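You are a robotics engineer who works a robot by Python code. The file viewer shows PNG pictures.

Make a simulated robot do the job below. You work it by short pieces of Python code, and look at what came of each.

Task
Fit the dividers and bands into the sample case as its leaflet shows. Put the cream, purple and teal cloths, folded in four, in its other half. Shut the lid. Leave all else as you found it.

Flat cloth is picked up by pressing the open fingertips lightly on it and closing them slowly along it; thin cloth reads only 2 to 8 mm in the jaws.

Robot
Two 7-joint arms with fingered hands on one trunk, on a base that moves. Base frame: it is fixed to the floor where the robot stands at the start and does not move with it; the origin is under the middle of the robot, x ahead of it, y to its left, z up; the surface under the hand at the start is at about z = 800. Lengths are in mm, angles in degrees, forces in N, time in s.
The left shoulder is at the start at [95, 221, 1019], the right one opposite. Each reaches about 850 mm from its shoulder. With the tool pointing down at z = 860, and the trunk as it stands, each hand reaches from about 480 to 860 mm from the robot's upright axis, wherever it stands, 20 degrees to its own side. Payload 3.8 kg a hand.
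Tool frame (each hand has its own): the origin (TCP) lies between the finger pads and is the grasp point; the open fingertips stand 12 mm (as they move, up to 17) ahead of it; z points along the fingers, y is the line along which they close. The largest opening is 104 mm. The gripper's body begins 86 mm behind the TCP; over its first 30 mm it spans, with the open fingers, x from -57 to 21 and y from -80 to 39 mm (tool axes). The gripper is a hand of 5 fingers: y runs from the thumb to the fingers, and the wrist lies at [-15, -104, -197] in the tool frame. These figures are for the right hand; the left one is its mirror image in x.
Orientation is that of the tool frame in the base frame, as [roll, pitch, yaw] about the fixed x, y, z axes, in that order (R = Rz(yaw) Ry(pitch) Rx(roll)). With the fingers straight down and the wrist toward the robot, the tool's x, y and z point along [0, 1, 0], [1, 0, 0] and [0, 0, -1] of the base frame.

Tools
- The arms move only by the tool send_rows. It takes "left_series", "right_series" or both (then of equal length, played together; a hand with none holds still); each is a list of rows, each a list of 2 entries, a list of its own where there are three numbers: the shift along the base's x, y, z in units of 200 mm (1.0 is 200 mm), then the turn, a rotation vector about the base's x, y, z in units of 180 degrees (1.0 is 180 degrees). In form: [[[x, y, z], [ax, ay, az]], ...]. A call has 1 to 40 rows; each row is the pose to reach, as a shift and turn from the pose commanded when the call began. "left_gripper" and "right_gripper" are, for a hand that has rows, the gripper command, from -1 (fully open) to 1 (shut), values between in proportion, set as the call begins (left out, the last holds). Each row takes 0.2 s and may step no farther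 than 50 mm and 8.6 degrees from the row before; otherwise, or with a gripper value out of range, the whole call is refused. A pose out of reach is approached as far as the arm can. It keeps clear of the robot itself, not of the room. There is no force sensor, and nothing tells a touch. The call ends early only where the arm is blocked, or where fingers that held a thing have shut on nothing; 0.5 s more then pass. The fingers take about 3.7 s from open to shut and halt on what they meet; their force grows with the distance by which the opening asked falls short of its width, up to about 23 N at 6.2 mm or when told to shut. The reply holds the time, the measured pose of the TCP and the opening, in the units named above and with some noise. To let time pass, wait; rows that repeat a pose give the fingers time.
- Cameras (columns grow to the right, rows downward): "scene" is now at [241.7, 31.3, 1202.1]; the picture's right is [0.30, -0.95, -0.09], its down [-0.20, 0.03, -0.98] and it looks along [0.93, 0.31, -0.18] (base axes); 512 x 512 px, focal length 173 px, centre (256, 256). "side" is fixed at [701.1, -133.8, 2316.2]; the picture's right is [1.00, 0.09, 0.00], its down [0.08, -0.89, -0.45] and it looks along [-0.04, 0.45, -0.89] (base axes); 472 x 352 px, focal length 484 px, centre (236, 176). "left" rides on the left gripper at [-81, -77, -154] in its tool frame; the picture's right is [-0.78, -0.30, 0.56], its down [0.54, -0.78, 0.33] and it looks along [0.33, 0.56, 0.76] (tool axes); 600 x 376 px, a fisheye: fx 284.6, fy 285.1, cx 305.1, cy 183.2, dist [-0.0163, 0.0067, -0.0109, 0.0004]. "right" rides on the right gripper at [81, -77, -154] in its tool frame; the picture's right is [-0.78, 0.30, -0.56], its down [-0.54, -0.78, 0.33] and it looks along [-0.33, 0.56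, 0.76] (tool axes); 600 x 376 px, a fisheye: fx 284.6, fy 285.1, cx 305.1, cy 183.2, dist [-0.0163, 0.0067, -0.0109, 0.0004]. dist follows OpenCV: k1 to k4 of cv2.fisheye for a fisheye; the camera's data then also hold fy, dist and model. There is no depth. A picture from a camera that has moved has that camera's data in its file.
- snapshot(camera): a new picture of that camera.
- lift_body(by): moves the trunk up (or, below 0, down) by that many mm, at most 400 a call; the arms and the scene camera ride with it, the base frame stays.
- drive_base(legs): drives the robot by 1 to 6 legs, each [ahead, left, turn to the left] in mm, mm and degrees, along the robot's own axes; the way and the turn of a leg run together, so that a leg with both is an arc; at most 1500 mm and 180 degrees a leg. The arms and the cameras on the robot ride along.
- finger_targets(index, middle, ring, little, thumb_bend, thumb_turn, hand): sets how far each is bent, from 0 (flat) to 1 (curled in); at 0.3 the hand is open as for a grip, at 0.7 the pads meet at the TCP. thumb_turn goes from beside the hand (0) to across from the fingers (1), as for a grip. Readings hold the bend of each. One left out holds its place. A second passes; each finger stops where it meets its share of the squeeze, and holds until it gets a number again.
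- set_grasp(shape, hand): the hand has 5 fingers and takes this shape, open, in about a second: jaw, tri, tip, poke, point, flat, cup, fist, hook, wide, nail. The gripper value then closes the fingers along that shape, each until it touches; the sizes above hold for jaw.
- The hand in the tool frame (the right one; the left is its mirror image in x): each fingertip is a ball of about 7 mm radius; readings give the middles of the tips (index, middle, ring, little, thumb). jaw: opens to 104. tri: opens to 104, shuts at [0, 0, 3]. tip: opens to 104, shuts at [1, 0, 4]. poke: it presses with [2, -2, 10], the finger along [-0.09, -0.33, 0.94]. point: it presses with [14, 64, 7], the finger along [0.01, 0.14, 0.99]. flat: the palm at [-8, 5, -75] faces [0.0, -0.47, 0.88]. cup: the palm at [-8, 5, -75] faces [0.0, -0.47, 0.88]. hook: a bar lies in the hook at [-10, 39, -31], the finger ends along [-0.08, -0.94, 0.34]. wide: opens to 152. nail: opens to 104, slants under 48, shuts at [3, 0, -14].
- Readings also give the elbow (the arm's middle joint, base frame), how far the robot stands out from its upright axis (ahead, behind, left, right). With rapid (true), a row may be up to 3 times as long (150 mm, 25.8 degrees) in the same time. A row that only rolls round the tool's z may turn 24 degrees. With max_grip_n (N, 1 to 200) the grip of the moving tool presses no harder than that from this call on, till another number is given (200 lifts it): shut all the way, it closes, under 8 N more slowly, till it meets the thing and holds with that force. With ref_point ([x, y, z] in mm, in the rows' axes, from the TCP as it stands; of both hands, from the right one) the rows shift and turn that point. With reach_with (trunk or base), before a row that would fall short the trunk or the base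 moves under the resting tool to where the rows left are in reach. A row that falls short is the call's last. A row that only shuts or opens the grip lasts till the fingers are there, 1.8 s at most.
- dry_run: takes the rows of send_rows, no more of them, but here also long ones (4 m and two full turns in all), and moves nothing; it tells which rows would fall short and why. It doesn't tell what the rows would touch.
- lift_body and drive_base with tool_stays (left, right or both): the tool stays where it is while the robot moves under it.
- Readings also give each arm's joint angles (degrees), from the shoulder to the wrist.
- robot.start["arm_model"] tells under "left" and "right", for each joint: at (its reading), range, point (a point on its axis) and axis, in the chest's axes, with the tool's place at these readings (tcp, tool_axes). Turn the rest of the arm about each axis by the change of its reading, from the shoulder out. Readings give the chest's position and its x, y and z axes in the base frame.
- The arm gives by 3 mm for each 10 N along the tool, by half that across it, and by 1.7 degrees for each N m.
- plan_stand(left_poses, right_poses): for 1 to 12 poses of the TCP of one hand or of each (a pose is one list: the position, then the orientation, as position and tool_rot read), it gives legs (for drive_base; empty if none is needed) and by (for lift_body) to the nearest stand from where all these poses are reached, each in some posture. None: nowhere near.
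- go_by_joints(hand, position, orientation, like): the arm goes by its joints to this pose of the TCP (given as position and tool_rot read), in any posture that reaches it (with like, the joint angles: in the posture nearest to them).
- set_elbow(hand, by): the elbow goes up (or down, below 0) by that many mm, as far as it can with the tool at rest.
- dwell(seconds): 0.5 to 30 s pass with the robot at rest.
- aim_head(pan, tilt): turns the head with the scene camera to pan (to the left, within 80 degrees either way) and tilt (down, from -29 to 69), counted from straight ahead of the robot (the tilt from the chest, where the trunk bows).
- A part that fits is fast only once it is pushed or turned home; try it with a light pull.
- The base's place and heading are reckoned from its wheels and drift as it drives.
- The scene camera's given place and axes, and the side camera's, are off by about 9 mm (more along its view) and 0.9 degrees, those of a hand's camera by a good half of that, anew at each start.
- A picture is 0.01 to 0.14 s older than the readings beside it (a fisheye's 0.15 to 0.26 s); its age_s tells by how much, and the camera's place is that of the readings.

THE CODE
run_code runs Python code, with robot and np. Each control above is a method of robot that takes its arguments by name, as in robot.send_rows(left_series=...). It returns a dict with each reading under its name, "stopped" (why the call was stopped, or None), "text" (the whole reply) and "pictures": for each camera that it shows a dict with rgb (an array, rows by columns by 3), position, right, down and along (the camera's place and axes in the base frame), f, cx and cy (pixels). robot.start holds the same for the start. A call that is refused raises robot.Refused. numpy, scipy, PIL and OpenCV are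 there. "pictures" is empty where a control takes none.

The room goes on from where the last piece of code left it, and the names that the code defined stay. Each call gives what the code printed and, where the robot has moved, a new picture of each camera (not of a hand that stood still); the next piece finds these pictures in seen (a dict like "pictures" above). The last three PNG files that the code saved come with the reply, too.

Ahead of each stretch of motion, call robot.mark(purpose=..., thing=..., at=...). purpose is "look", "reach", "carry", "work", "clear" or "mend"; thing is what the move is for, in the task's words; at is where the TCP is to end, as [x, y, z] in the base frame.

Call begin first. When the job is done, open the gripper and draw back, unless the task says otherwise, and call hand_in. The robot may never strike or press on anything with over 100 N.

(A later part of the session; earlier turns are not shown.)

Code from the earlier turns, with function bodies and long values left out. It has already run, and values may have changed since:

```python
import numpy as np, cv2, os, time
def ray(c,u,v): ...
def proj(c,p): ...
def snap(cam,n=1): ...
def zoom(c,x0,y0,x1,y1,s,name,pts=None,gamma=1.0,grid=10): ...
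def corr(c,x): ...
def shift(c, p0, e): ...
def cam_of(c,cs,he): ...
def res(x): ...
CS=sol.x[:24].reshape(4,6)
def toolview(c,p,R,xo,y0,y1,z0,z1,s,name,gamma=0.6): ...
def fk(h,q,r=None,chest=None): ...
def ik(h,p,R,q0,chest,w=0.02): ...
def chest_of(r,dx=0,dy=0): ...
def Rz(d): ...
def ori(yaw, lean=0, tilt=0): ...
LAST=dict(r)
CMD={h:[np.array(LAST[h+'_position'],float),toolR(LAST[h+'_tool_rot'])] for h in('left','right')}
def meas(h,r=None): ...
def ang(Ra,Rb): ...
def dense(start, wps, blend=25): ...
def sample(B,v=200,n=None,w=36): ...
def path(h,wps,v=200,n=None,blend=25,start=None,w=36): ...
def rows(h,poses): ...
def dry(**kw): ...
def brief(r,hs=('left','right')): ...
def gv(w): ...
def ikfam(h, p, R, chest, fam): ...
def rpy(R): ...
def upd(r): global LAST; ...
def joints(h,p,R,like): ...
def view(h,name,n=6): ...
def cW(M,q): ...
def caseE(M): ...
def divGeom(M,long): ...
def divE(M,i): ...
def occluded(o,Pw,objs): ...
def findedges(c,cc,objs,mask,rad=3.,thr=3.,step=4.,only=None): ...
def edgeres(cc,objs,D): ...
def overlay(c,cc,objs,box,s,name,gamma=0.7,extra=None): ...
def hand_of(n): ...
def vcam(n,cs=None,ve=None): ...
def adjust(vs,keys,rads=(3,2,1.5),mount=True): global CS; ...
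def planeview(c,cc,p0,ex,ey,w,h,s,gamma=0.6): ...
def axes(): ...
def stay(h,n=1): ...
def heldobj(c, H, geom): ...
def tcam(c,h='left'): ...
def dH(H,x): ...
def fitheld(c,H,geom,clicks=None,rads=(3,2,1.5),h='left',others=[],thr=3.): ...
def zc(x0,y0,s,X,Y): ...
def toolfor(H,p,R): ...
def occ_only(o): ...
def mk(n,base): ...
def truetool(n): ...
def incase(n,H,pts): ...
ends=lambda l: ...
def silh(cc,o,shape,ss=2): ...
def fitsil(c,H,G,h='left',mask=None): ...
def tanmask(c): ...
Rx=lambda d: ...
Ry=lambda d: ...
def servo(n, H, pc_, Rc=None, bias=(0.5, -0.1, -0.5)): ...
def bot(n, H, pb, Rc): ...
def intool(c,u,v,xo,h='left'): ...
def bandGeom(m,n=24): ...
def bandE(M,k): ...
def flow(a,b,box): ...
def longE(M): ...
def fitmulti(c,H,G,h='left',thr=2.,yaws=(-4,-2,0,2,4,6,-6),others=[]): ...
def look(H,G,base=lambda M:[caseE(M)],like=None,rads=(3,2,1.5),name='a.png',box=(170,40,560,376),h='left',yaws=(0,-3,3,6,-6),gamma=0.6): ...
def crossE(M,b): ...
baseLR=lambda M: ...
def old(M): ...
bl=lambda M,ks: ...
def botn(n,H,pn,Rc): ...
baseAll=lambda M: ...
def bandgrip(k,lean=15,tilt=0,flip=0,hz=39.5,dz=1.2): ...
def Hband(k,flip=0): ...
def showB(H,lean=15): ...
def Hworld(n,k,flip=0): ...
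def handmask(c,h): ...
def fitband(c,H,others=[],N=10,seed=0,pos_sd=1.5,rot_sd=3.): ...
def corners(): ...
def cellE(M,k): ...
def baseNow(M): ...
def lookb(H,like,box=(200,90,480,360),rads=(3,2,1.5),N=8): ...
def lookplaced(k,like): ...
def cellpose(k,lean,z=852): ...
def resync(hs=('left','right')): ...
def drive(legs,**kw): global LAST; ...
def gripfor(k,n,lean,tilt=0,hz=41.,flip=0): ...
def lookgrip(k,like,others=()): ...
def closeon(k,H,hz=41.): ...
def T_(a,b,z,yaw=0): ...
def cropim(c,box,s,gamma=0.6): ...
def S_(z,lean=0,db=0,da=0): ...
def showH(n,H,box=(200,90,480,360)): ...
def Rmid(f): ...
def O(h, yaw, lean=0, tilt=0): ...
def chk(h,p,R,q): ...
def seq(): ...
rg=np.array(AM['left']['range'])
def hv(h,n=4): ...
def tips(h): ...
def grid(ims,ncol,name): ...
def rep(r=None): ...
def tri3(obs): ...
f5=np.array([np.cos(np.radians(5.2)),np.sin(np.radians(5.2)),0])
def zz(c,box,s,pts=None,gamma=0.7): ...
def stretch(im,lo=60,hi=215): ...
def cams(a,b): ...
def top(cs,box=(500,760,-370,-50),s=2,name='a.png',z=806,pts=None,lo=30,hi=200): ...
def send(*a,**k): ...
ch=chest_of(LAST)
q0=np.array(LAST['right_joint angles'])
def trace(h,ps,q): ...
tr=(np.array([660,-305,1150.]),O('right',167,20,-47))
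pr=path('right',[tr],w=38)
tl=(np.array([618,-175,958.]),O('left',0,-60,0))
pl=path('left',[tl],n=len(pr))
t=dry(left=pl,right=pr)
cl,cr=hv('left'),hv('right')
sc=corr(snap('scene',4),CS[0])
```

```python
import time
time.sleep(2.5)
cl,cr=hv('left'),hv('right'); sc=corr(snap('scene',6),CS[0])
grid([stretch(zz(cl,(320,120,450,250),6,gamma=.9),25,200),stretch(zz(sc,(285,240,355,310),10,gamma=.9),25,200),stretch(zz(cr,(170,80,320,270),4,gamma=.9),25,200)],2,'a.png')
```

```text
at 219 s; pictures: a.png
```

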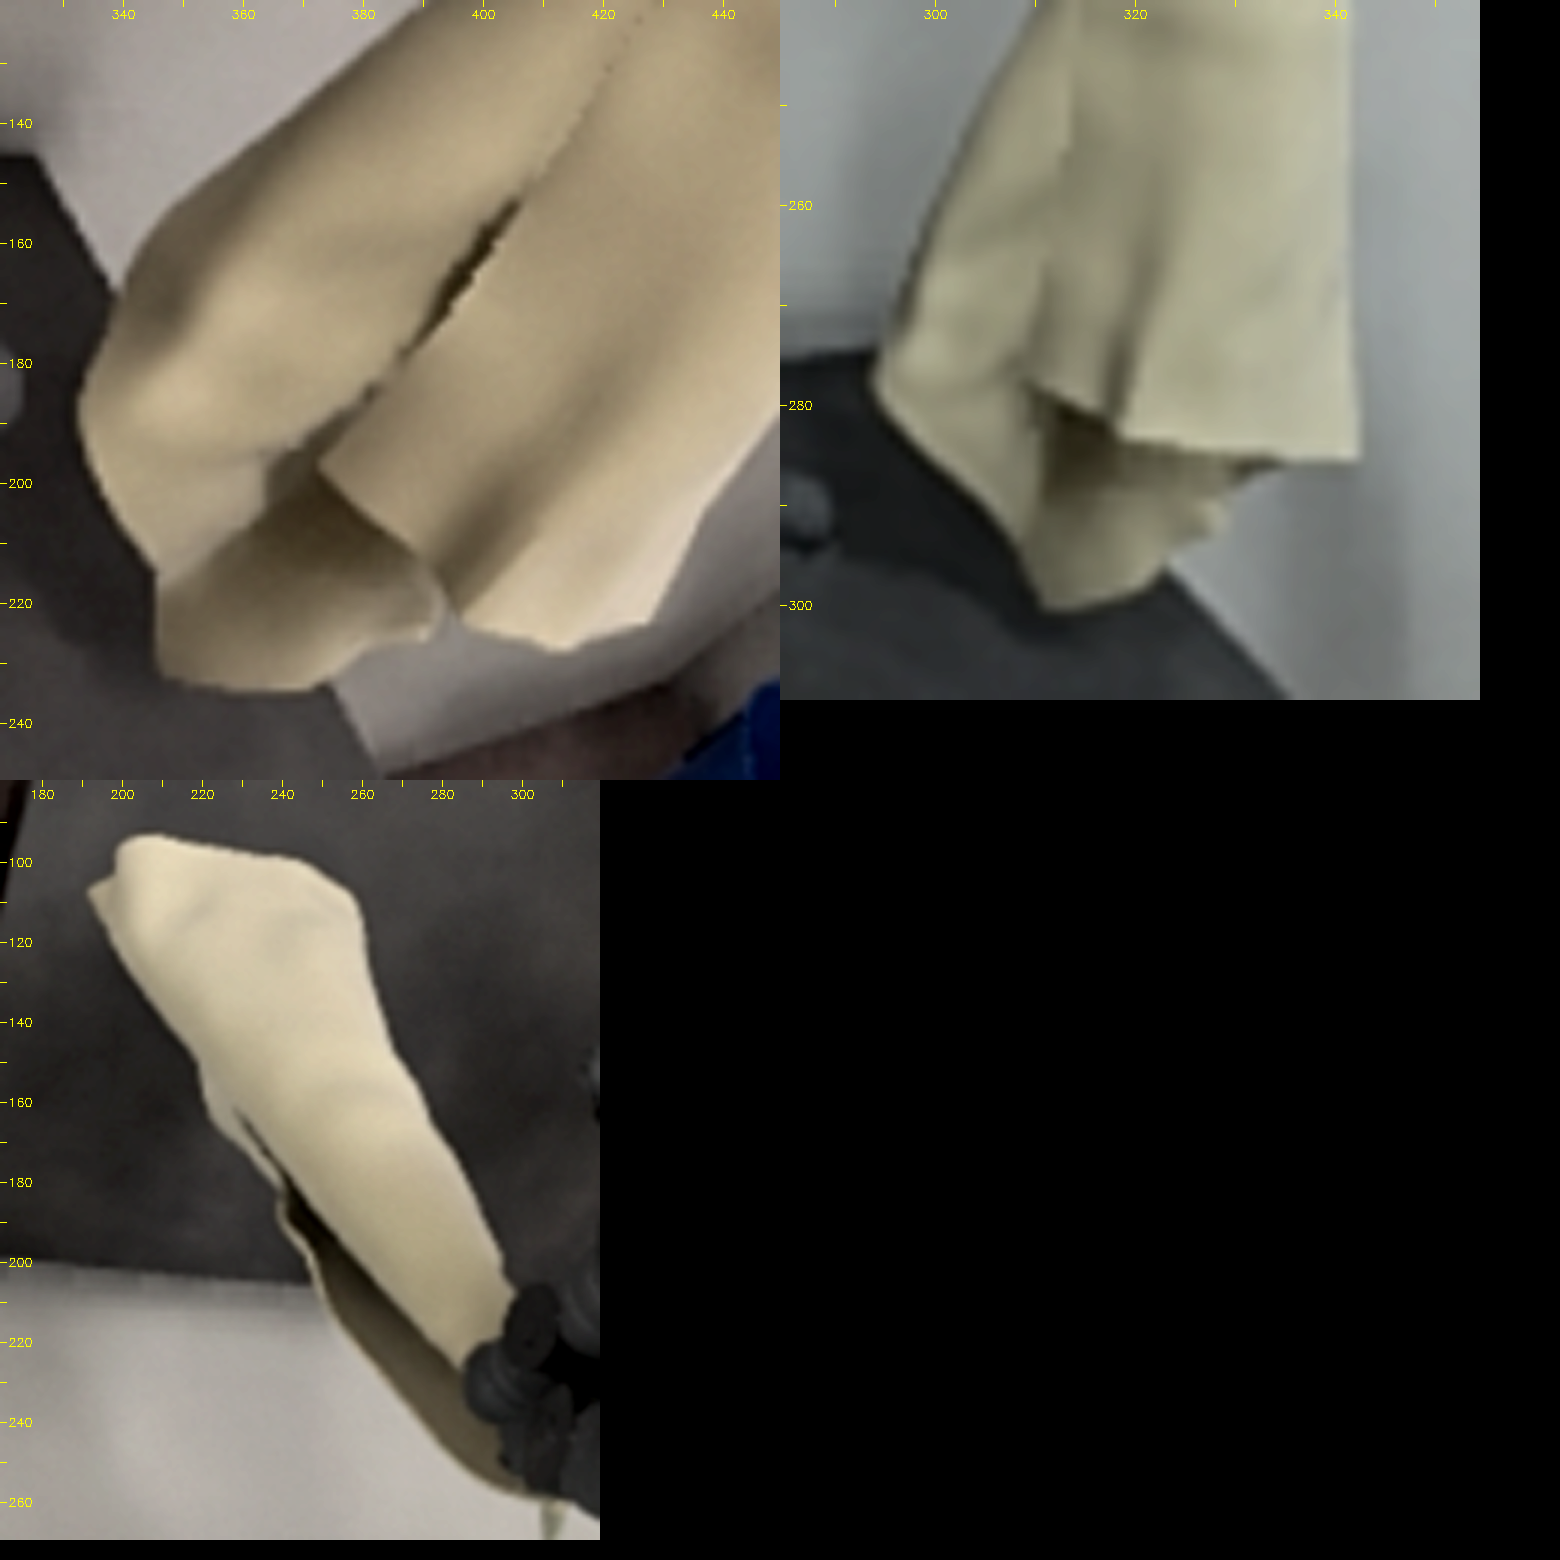

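```python
pin=tips('right')[[1,4]].mean(0)+meas('right')[1][:,2]*5; print(pin)
def epi(c1,uv,c2,poly):
    # point on c1's ray whose image in c2 lies nearest to the polyline
    d=ray(c1,*uv); d/=np.linalg.norm(d); ts=np.arange(100,700,.5); P=c1['position']+ts[:,None]*d; U=proj(c2,P)
    poly=np.array(poly,float); Q=np.vstack([np.linspace(a,b,60) for a,b in zip(poly[:-1],poly[1:])])
    D_=np.linalg.norm(U[:,None]-Q[None],axis=2).min(1); k=D_.argmin(); return P[k],round(D_[k],1)
for nm,o in dict(D=[(sc,308.7,277.3),(cl,372.3,197)],P2=[(sc,318.6,283),(cl,395.5,222.5)],P3=[(sc,342.5,285.5),(cl,428,223)],C=[(sc,311,300.5),(cl,346,231.5)],Lx=[(sc,294,278),(cl,332.5,188)],K=[(sc,308,294),(cl,345.5,214.5)]).items():
    P,e=tri3(o); print(nm,P,e,round(np.linalg.norm(P-pin)),proj(cr,P))
edge=[(308.7,277.3),(311,268),(313,258),(314,245),(314.5,236)]
for uv in[(385,182),(397,169),(408,153),(420,133)]: print(uv,epi(cl,uv,sc,edge))
print(epi(cl,(383,207),sc,[(308.7,277.3),(318.6,283)]),epi(cl,(390,213),sc,[(308.7,277.3),(318.6,283)]))
print('B side fold',epi(cl,(363,197),sc,[(310,278),(311,290)]))
```

```text
[ 668.  -300.2 1146.3]
D [ 662.9 -269.4  929.8] [0.8, 2.2] 219 [258.8 132.9]
P2 [ 630.4 -280.6  933.4] [0.7, 1.8] 217 [262.1 109.5]
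P3 [ 632.5 -351.1  920.1] [0.7, 1.5] 235 [210.5  91.3]
C [ 676.1 -300.8  835.9] [0.7, 1.7] 311 [222.7 114.5]
Lx [ 685.5 -239.   913.9] [0.8, 2.3] 241 [267.6 148.6]
K [ 692.4 -296.9  849.4] [1.3, 3.1] 298 [222.6 127. ]
(385, 182) (array([ 663.5, -269.5,  955.1]), np.float64(0.1))
(397, 169) (array([ 663. , -269.1,  974.5]), np.float64(0.0))
(408, 153) (array([ 665.3, -269. ,  993.2]), np.float64(0.0))
(420, 133) (array([ 668.4, -267.9, 1014.5]), np.float64(0.1))
(array([ 665.5, -304.6,  909.6]), np.float64(1.6)) (array([ 648.5, -293.8,  923.8]), np.float64(2.1))
B side fold (array([ 681.5, -284.9,  906.6]), np.float64(0.0))
at 219 s; pictures: none, as the robot has not moved
```

```python
RL=O('left',-15,-65,0); print(RL[:,2])
hd=np.array([-0.259,-0.966,0]); g=np.array([658.5,-277,948.]); off=np.array([0,-2,2.])
p=g+off-hd*32
pl=path('left',[(p-hd*25+[0,0,3],RL),(p,RL)],v=120)
t=dry(left=pl); print(t[:100])
if t.startswith('every'): r=send(left=pl+[pl[-1]],lg=gv(24))
cl=hv('left'); sc=corr(snap('scene',6),CS[0])
T=tips('left')[[0,1,4]]; print(T)
grid([stretch(zz(cl,(260,120,420,280),5,T,gamma=.7),25,220),stretch(zz(sc,(265,235,345,315),9,T,gamma=.7),25,220)],2,'a.png')
```

```text
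[-0.2 -0.9 -0.4]
every row is in reach
left fingertips at the last pose, as now bent (base frame): [[698.0, -264.0, 9
t 221.5 stopped None
left [ 666.4 -248.4  950. ] err [-0.4 -0.3  0. ] [0.2 0.  0. ] grip 24.6 tri q [115.0, 17.9, -100.5, 84.4, 97.3, -12.7, 75.3] elbow [451.1, 242.0, 1058.0]
[[ 682.8 -260.5  956.7]
 [ 685.8 -252.4  940.3]
 [ 646.3 -246.4  948.6]]
at 223 s; pictures: scene, left, side, a.png
```

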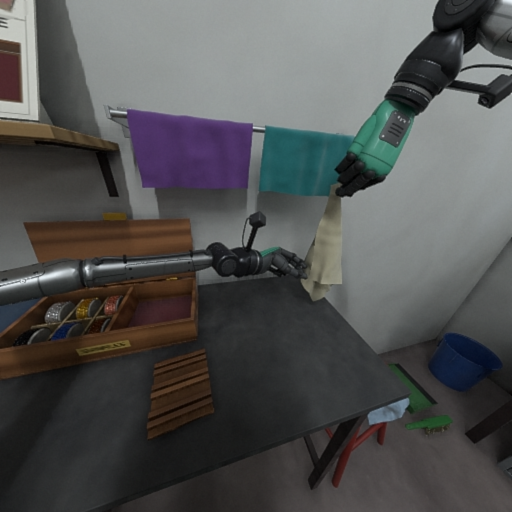

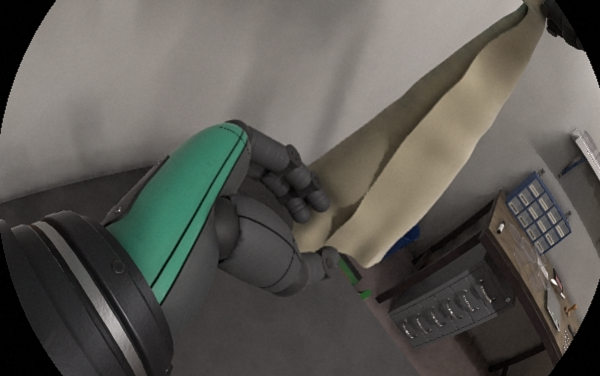

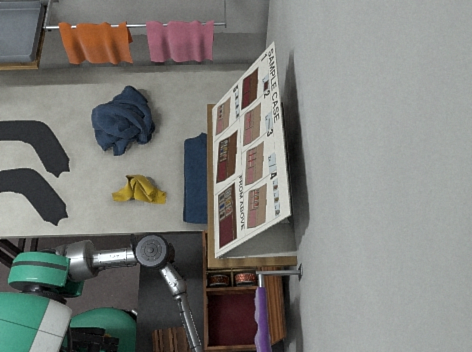

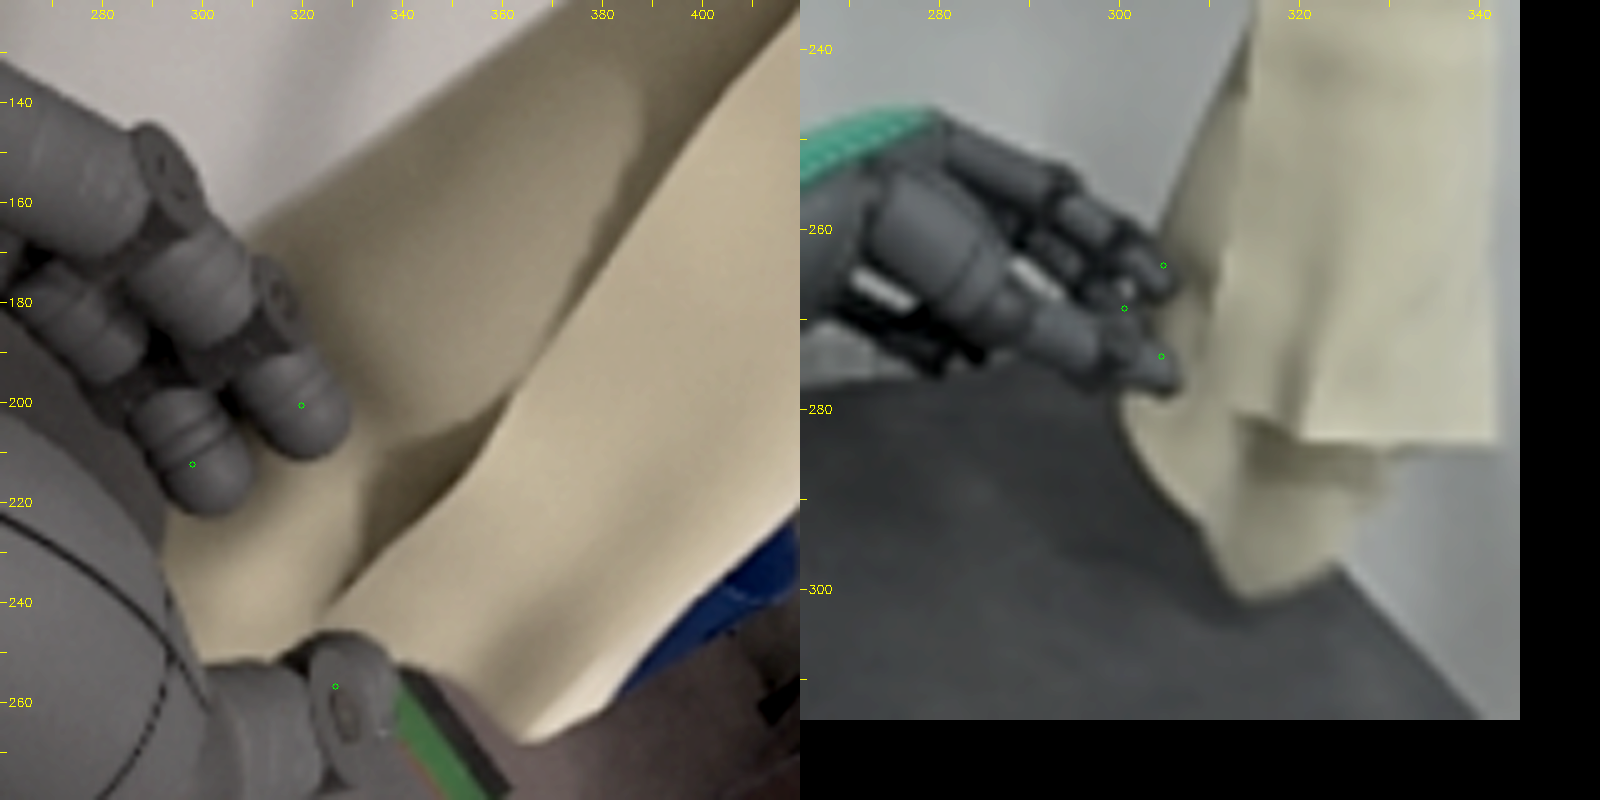

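```python
edge=[(309.5,281),(310.5,272),(312,262),(313.5,250),(314.5,238)]
for uv in[(324,243),(340,226),(352,214),(365,193)]: print(uv,epi(cl,uv,sc,edge))
print(tri3([(sc,320.5,283.5),(cl,365,268)]))
bot=[(309.5,280),(313,280.5),(319,283)]
for uv in[(340,252),(350,258)]: print(uv,epi(cl,uv,sc,bot))
grid([stretch(zz(sc,(295,255,335,295),20,gamma=1),60,180)],1,'a.png')
```

```text
(324, 243) (array([ 661.3, -271.1,  927.2]), np.float64(0.1))
(340, 226) (array([ 662. , -269.4,  951.9]), np.float64(0.0))
(352, 214) (array([ 662.1, -268.5,  967.5]), np.float64(0.0))
(365, 193) (array([ 666.3, -269.3,  985.2]), np.float64(0.0))
(array([ 628.3, -285.4,  932.8]), [1.0, 3.2])
(340, 252) (array([ 651.7, -291.1,  916.9]), np.float64(0.0))
(350, 258) (array([ 642.4, -290.1,  923.8]), np.float64(0.8))
at 223 s; pictures: a.png
```

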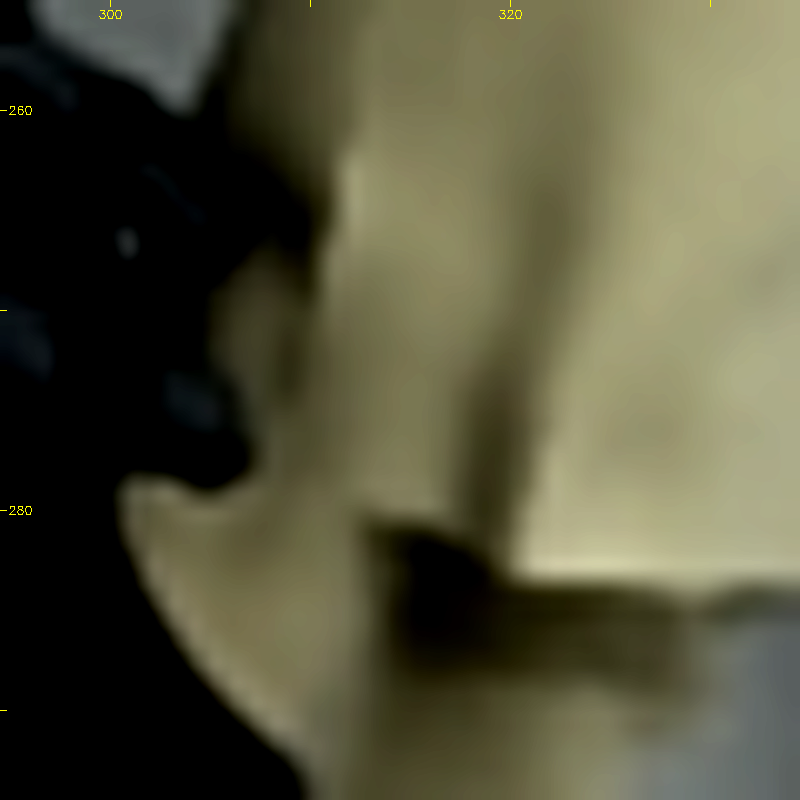

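```python
p,R=CMD['left']
r=send(left=[(p+np.array([-9,-35,-2])*f,R) for f in(.35,.75,1,1)])
cl=hv('left'); sc=corr(snap('scene',6),CS[0])
T=tips('left')[[0,1,4]]; print(T)
grid([stretch(zz(cl,(260,140,420,300),5,T,gamma=.7),25,220),stretch(zz(sc,(280,240,350,310),11,T,gamma=.7),25,220)],2,'a.png')
```

```text
t 224.4 stopped None
left [ 657.2 -283.7  948.5] err [-0.6 -0.6  0.5] [0.2 0.  0. ] grip 25.1 tri q [117.9, 11.7, -104.3, 81.6, 89.7, -10.0, 87.6] elbow [454.0, 211.0, 1070.8]
[[ 673.6 -295.8  955.2]
 [ 676.6 -287.7  938.8]
 [ 637.1 -281.7  947.1]]
at 226 s; pictures: scene, left, side, a.png
```

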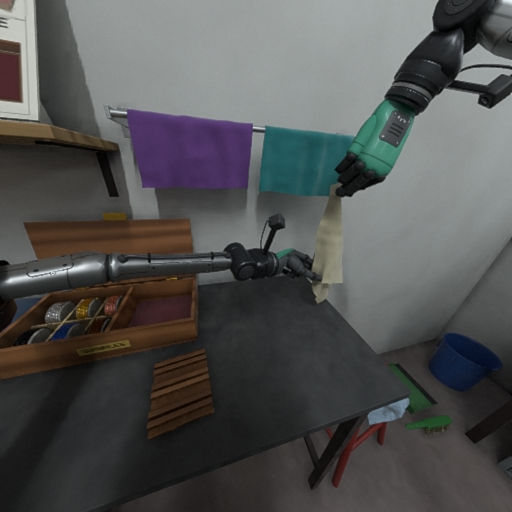

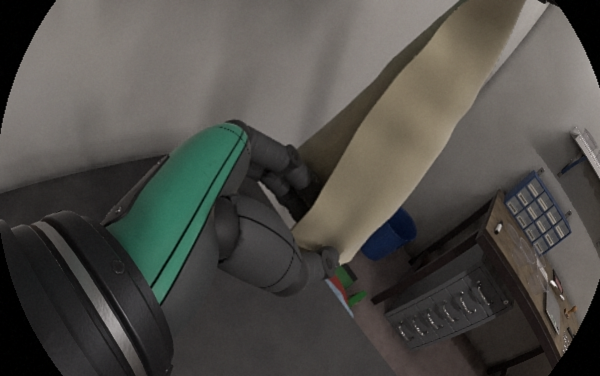

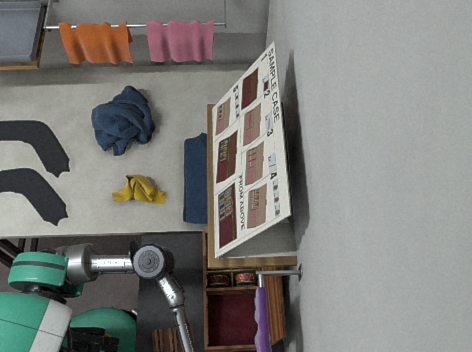

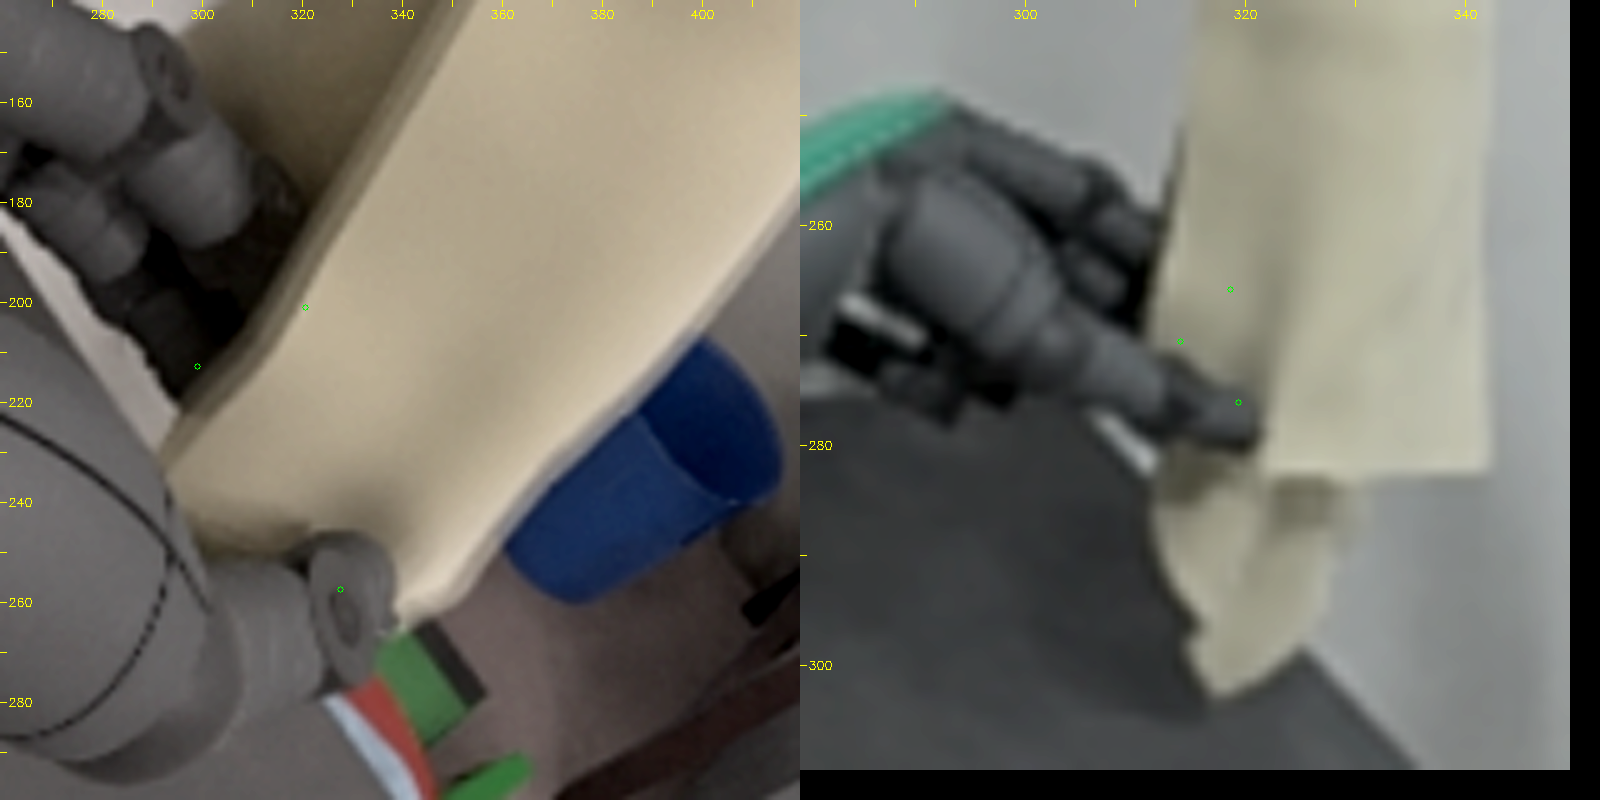

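```python
r=send(left=stay('left',1),lg=1,max_grip_n=10); rep()
RL=O('left',2,-12,20); RR=O('right',9,-12,20)
hL=np.array([655,-92,1066.]); hR=np.array([674,-294,1066.])
pr=path('right',[(np.array([660,-310,1115.]),O('right',88,22,-5)),(hR,RR)],w=39)
pl=path('left',[(np.array([652,-190,985.]),O('left',-8,-45,6)),(hL,RL)],n=len(pr))
print(len(pr),dry(left=pl,right=pr)[:200])
print([round(cams(a,b)) for a,b in zip(pl,pr)]); print([round(np.linalg.norm(a[0]-b[0])) for a,b in zip(pl,pr)])
cl=hv('left'); zoom(cl,260,140,420,300,5,'a.png',gamma=.7)
```

```text
t 228.2 stopped None
left [ 657.4 -283.2  948.2] err [-0.4 -0.1  0.2] [0.2 0.  0. ] grip 0.0 tri q [117.9, 11.7, -104.3, 81.6, 89.7, -10.0, 87.6] elbow [454.0, 211.0, 1070.8]
left 0.0 [[-10.1, 2.6, 3.8], [9.3, 2.9, 3.8], [1.4, -6.8, 4.6]] [0.69, 0.71, 0.99, 1.0, 0.7, 1.0] z [955.7 938.2 945. ]
right 0.0 [[9.2, -1.9, 2.1], [-8.5, 3.4, 4.5], [-1.0, -4.6, 2.4]] [0.71, 0.71, 1.0, 1.0, 0.7, 1.0] z [1146.5 1147.4 1151.7]
23 every row is in reach
left fingertips at the last pose, as now bent (base frame): [[659.0, -101.0, 1065.0], [658.0, -84.0, 1062.0], [625.0, -57.0, 1116.0], [623.0, -45.0, 1119.0], [649.0, -93.0, 1060.
[319, 314, 307, 301, 294, 288, 281, 274, 266, 256, 244, 231, 217, 204, 190, 177, 164, 152, 140, 129, 119, 112, 109]
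[201, 196, 190, 186, 183, 181, 180, 180, 180, 179, 178, 176, 175, 175, 176, 177, 180, 183, 187, 191, 196, 201, 203]
at 229 s; pictures: scene, left, side, a.png
```

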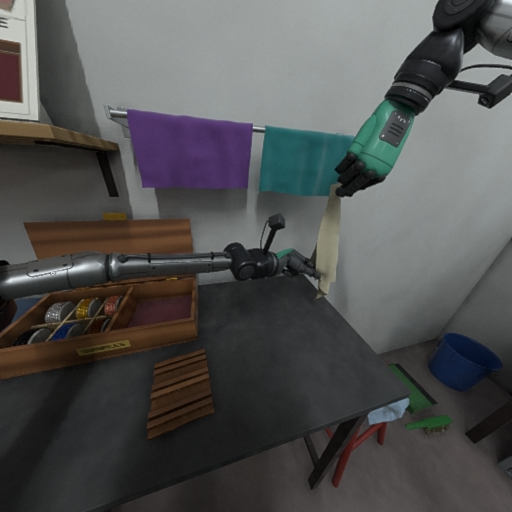

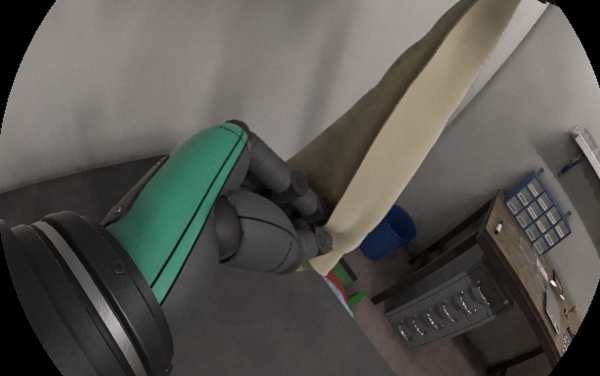

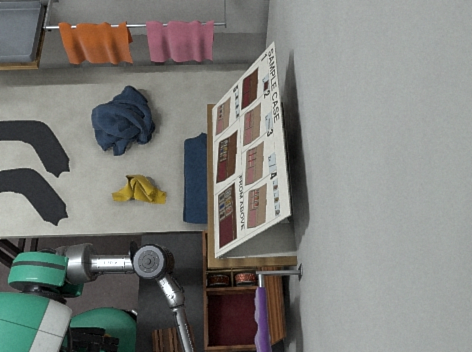

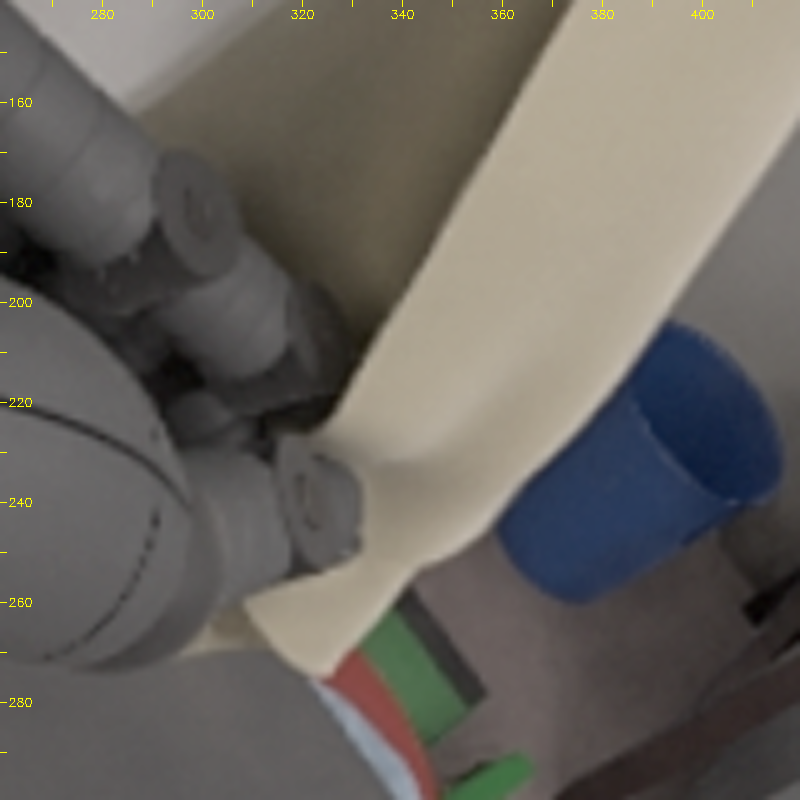

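```python
robot.mark(purpose='mend',thing='cream cloth',at=list(map(float,hL)))
r=send(left=pl,right=pr); rep()
cl,cr=hv('left'),hv('right'); sc=corr(snap('scene',6),CS[0])
zoom(sc,210,200,400,360,5,'a.png',gamma=0.7)
```

```text
t 234.9 stopped None
left [ 654.9  -92.4 1065.6] err [-0.1 -0.4 -0.4] [-0.2  0.2  0.2] grip 0.0 tri q [152.8, 20.4, -106.4, 101.7, 74.7, -67.9, 96.7] elbow [370.0, 254.9, 1221.1]
right [ 673.9 -293.8 1065.7] err [-0.1  0.2 -0.3] [0.  0.  0.1] grip 0.0 tri q [150.6, 72.0, -108.1, 108.6, 88.3, -54.0, 38.9] elbow [255.8, -531.0, 1097.9]
left 0.0 [[-10.1, 2.6, 3.8], [8.9, 2.6, 3.5], [1.4, -6.8, 4.6]] [0.69, 0.71, 1.0, 1.0, 0.7, 1.0] z [1065.1 1061.4 1058.8]
right 0.0 [[9.0, -1.1, 2.8], [-8.8, 1.7, 5.1], [0.0, -5.9, 3.1]] [0.71, 0.71, 1.0, 1.0, 0.7, 1.0] z [1064.6 1059.8 1060.9]
at 237 s; pictures: scene, right, left, side, a.png
```

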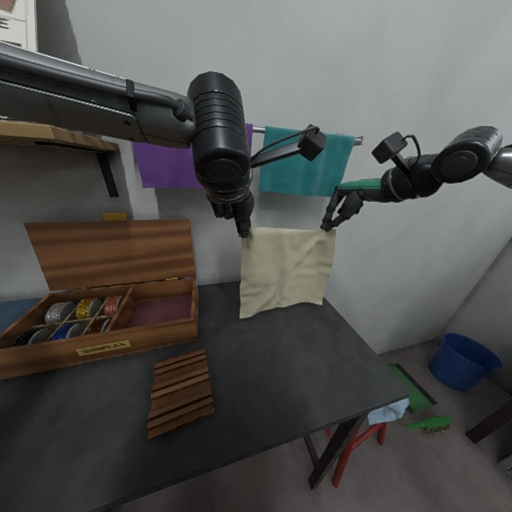

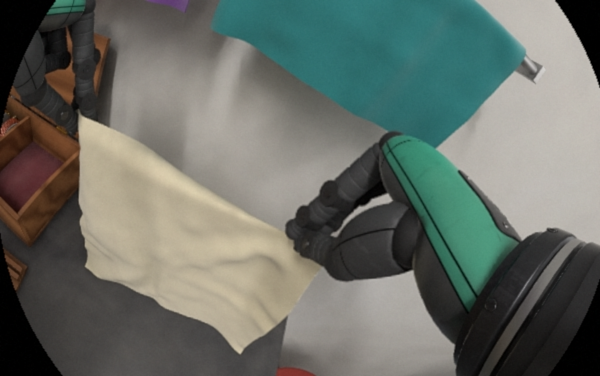

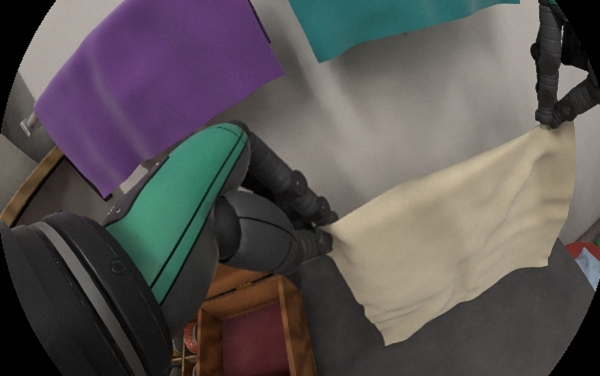

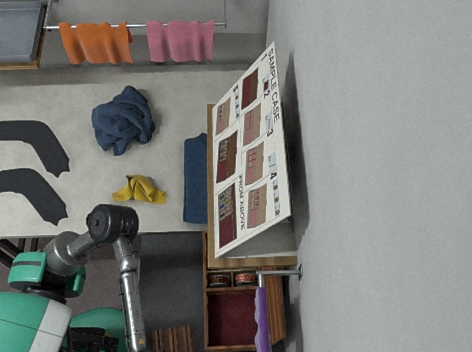

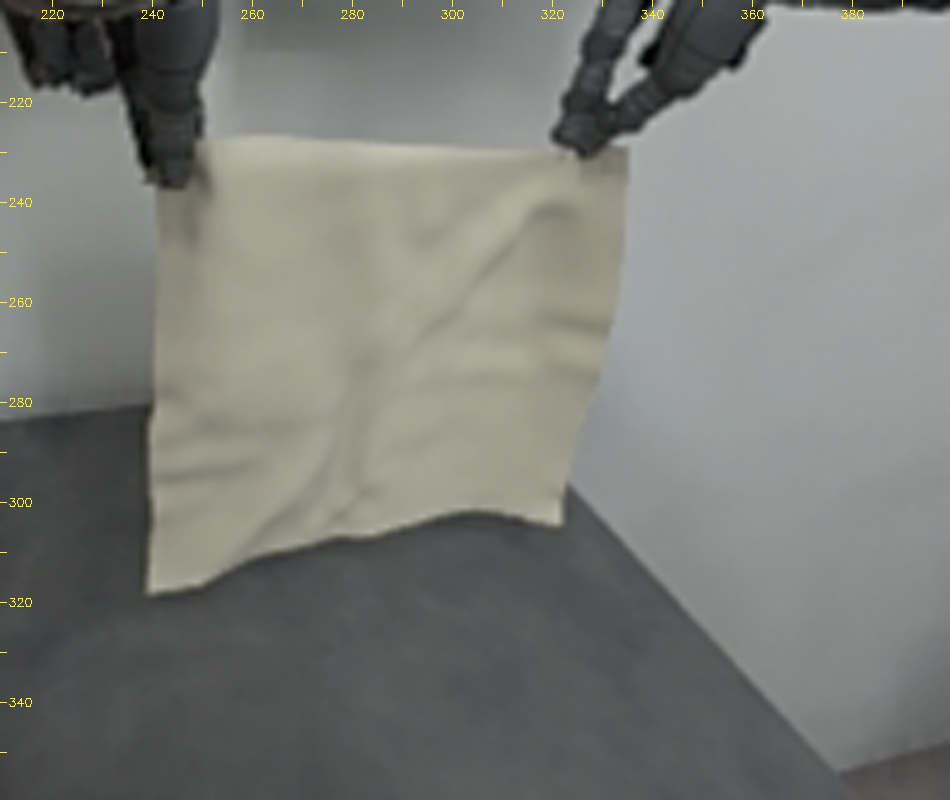

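```python
def pinch(h): 
    p,R=meas(h); return tips(h)[[1,4]].mean(0)+R[:,2]*3
PL_,PR_=pinch('left'),pinch('right'); print(PL_,PR_)
for nm,o in dict(BL=[(sc,239.2,318.7),(cl,385,346),(cr,85,266)],BR=[(sc,322,304.5),(cl,548,265),(cr,240,354)],TR=[(sc,335,229),(cl,575,122),(cr,320,266)],mid=[(sc,283,307),(cl,470,300),(cr,156,300)]).items():
    P,e=tri3(o); print(nm,P,e,round(np.linalg.norm(P-PL_)),round(np.linalg.norm(P-PR_)))
grid([stretch(zz(cr,(45,85,125,165),7,gamma=.7),25,220),stretch(zz(cl,(510,85,590,165),7,gamma=.7),25,220),stretch(zz(cl,(290,195,370,275),7,gamma=.7),25,220),stretch(zz(cr,(260,205,340,285),7,gamma=.7),25,220)],2,'a.png')
```

```text
[ 655.2  -88.9 1057.3] [ 674.8 -296.5 1057.6]
BL [638.1 -81.5 822.1] [0.2, 1.1, 0.8] 236 321
BR [ 646.3 -319.7  843.4] [0.7, 1.1, 0.5] 315 217
TR [ 655.9 -306.8 1062.9] [1.1, 1.6, 2.8] 218 22
mid [ 651.6 -200.6  844.3] [1.7, 1.1, 4.5] 241 235
at 237 s; pictures: a.png
```

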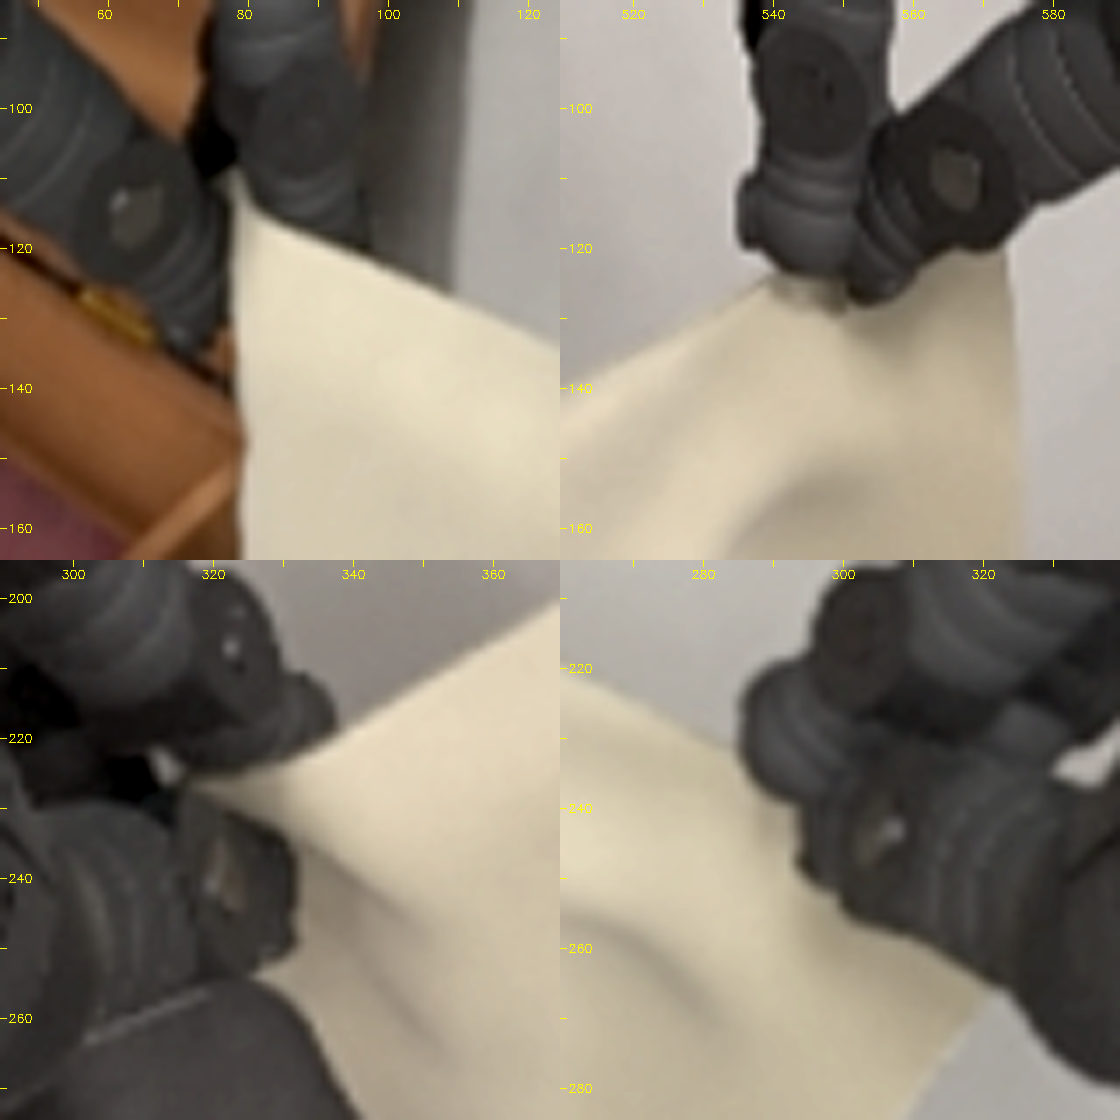

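```python
(p1,R1),(p2,R2)=CMD['left'],CMD['right']
l5=np.array([-f5[1],f5[0],0])
prof=[(14,-2,.3),(30,-8,.7),(34,-17,1),(20,-24,1),(-6,-29,1),(-35,-37,1),(-62,-60,1),(-88,-90,1),(-108,-118,1),(-120,-136,1),(-123,-140,1)]
tl_=lambda k:20+ (6 if k<4 else 6-(k-3)*3)*min(1,(k+1)/2)
pl=[(p1+f5*s+l5*2.5*e+[0,0,h],O('left',2,-12,tl_(k))) for k,(s,h,e) in enumerate(prof)]
pr=[(p2+f5*s-l5*2.5*e+[0,0,h-19*e],O('right',9,-12,tl_(k))) for k,(s,h,e) in enumerate(prof)]
t=dry(left=pl,right=pr); print(t[:100])
robot.mark(purpose='work',thing='cream cloth',at=list(map(float,pl[-1][0])))
if t.startswith('every'): r=send(left=pl,right=pr)
cl,cr=hv('left'),hv('right'); sc=corr(snap('scene',4),CS[0])
top((cl,cr,sc),box=(480,740,-370,-50))
```

```text
every row is in reach
left fingertips at the last pose, as now bent (base frame): [[535.0, -110.0, 9
t 239.2 stopped None
left [ 532.5 -101.5  925.8] err [ 0.2 -0.8 -0.2] [-0.1 -0.2  0. ] grip 0.0 tri q [143.8, 23.0, -104.6, 123.8, 73.7, -72.0, 113.1] elbow [394.7, 266.9, 1185.9]
right [ 550.7 -306.8  907. ] err [-1.   0.8  0. ] [0.2 0.1 0. ] grip 0.0 tri q [141.4, 95.3, -110.7, 132.6, 84.2, -60.5, 36.3] elbow [170.9, -554.9, 1016.0]
at 239 s; pictures: scene, right, left, side, a.png
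```

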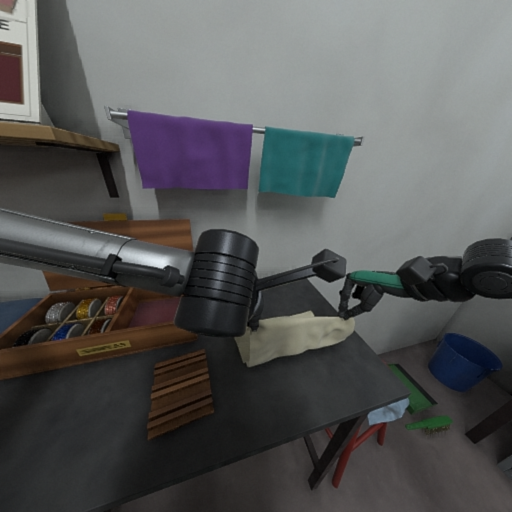

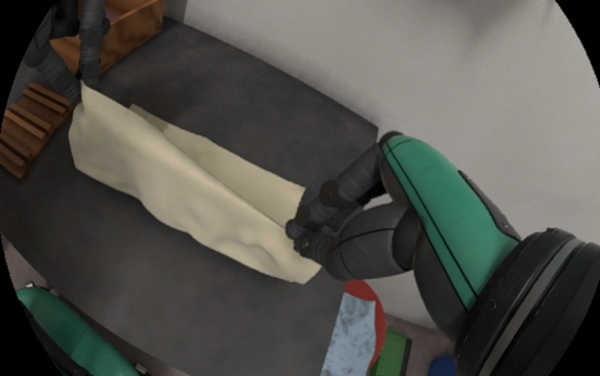

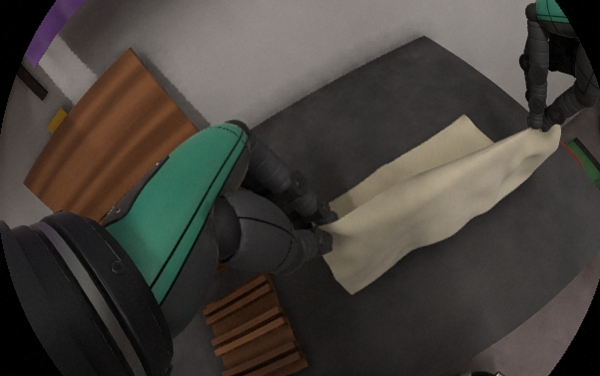

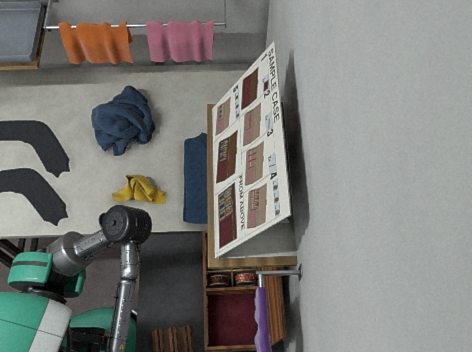

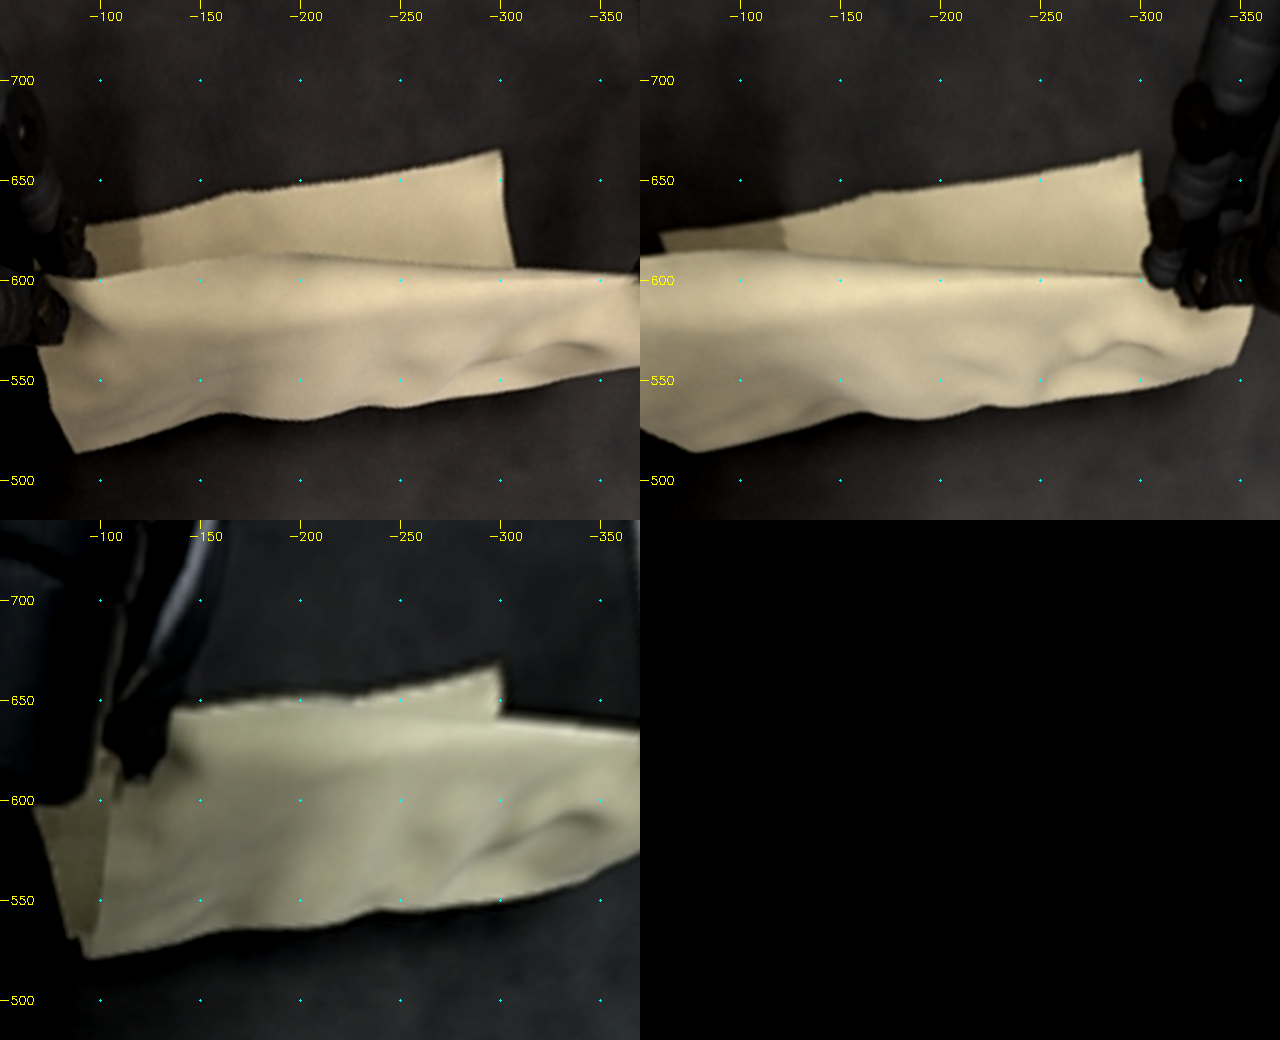

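```python
(p1,R1),(p2,R2)=CMD['left'],CMD['right']
eL=np.array([619,-77.3,827.]); eR=np.array([635.5,-284.7,823.])
fr=[(.1,.05),(.3,.2),(.52,.42),(.72,.64),(.88,.84),(.97,.96),(1,1)]
def mix(a,b,fx,fz): return np.r_[a[:2]+(b[:2]-a[:2])*fx,a[2]+(b[2]-a[2])*fz]
pl=[(mix(p1,eL,fx,fz),O('left',2+3*fx,-12,5-27*fx)) for fx,fz in fr]; pr=[(mix(p2,eR,fx,fz),O('right',9+3*fx,-12,5-27*fx)) for fx,fz in fr]
t=dry(left=pl,right=pr); print(t[:100],cams(pl[-1],pr[-1]))
robot.mark(purpose='work',thing='cream cloth',at=list(map(float,eL)))
if t.startswith('every'): r=send(left=pl,right=pr)
cl,cr=hv('left'),hv('right'); sc=corr(snap('scene',4),CS[0])
top((cl,cr,sc),box=(470,710,-350,-30))
```

```text
every row is in reach
left fingertips at the last pose, as now bent (base frame): [[621.0, -87.0, 82 123.20704483652567
t 241.3 stopped None
left [619.4 -77.5 826.7] err [ 0.4 -0.2 -0.3] [-0.   0.   0.1] grip 0.0 tri q [123.7, 22.8, -107.3, 93.2, 93.2, -63.2, 77.2] elbow [435.9, 267.0, 1096.8]
right [ 634.8 -283.9  823. ] err [-0.7  0.8  0. ] [ 0.3 -0.2  0. ] grip 0.0 tri q [130.4, 57.8, -118.5, 93.7, 108.4, -62.6, 19.3] elbow [332.9, -496.1, 1083.0]
at 241 s; pictures: scene, right, left, side, a.png
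```

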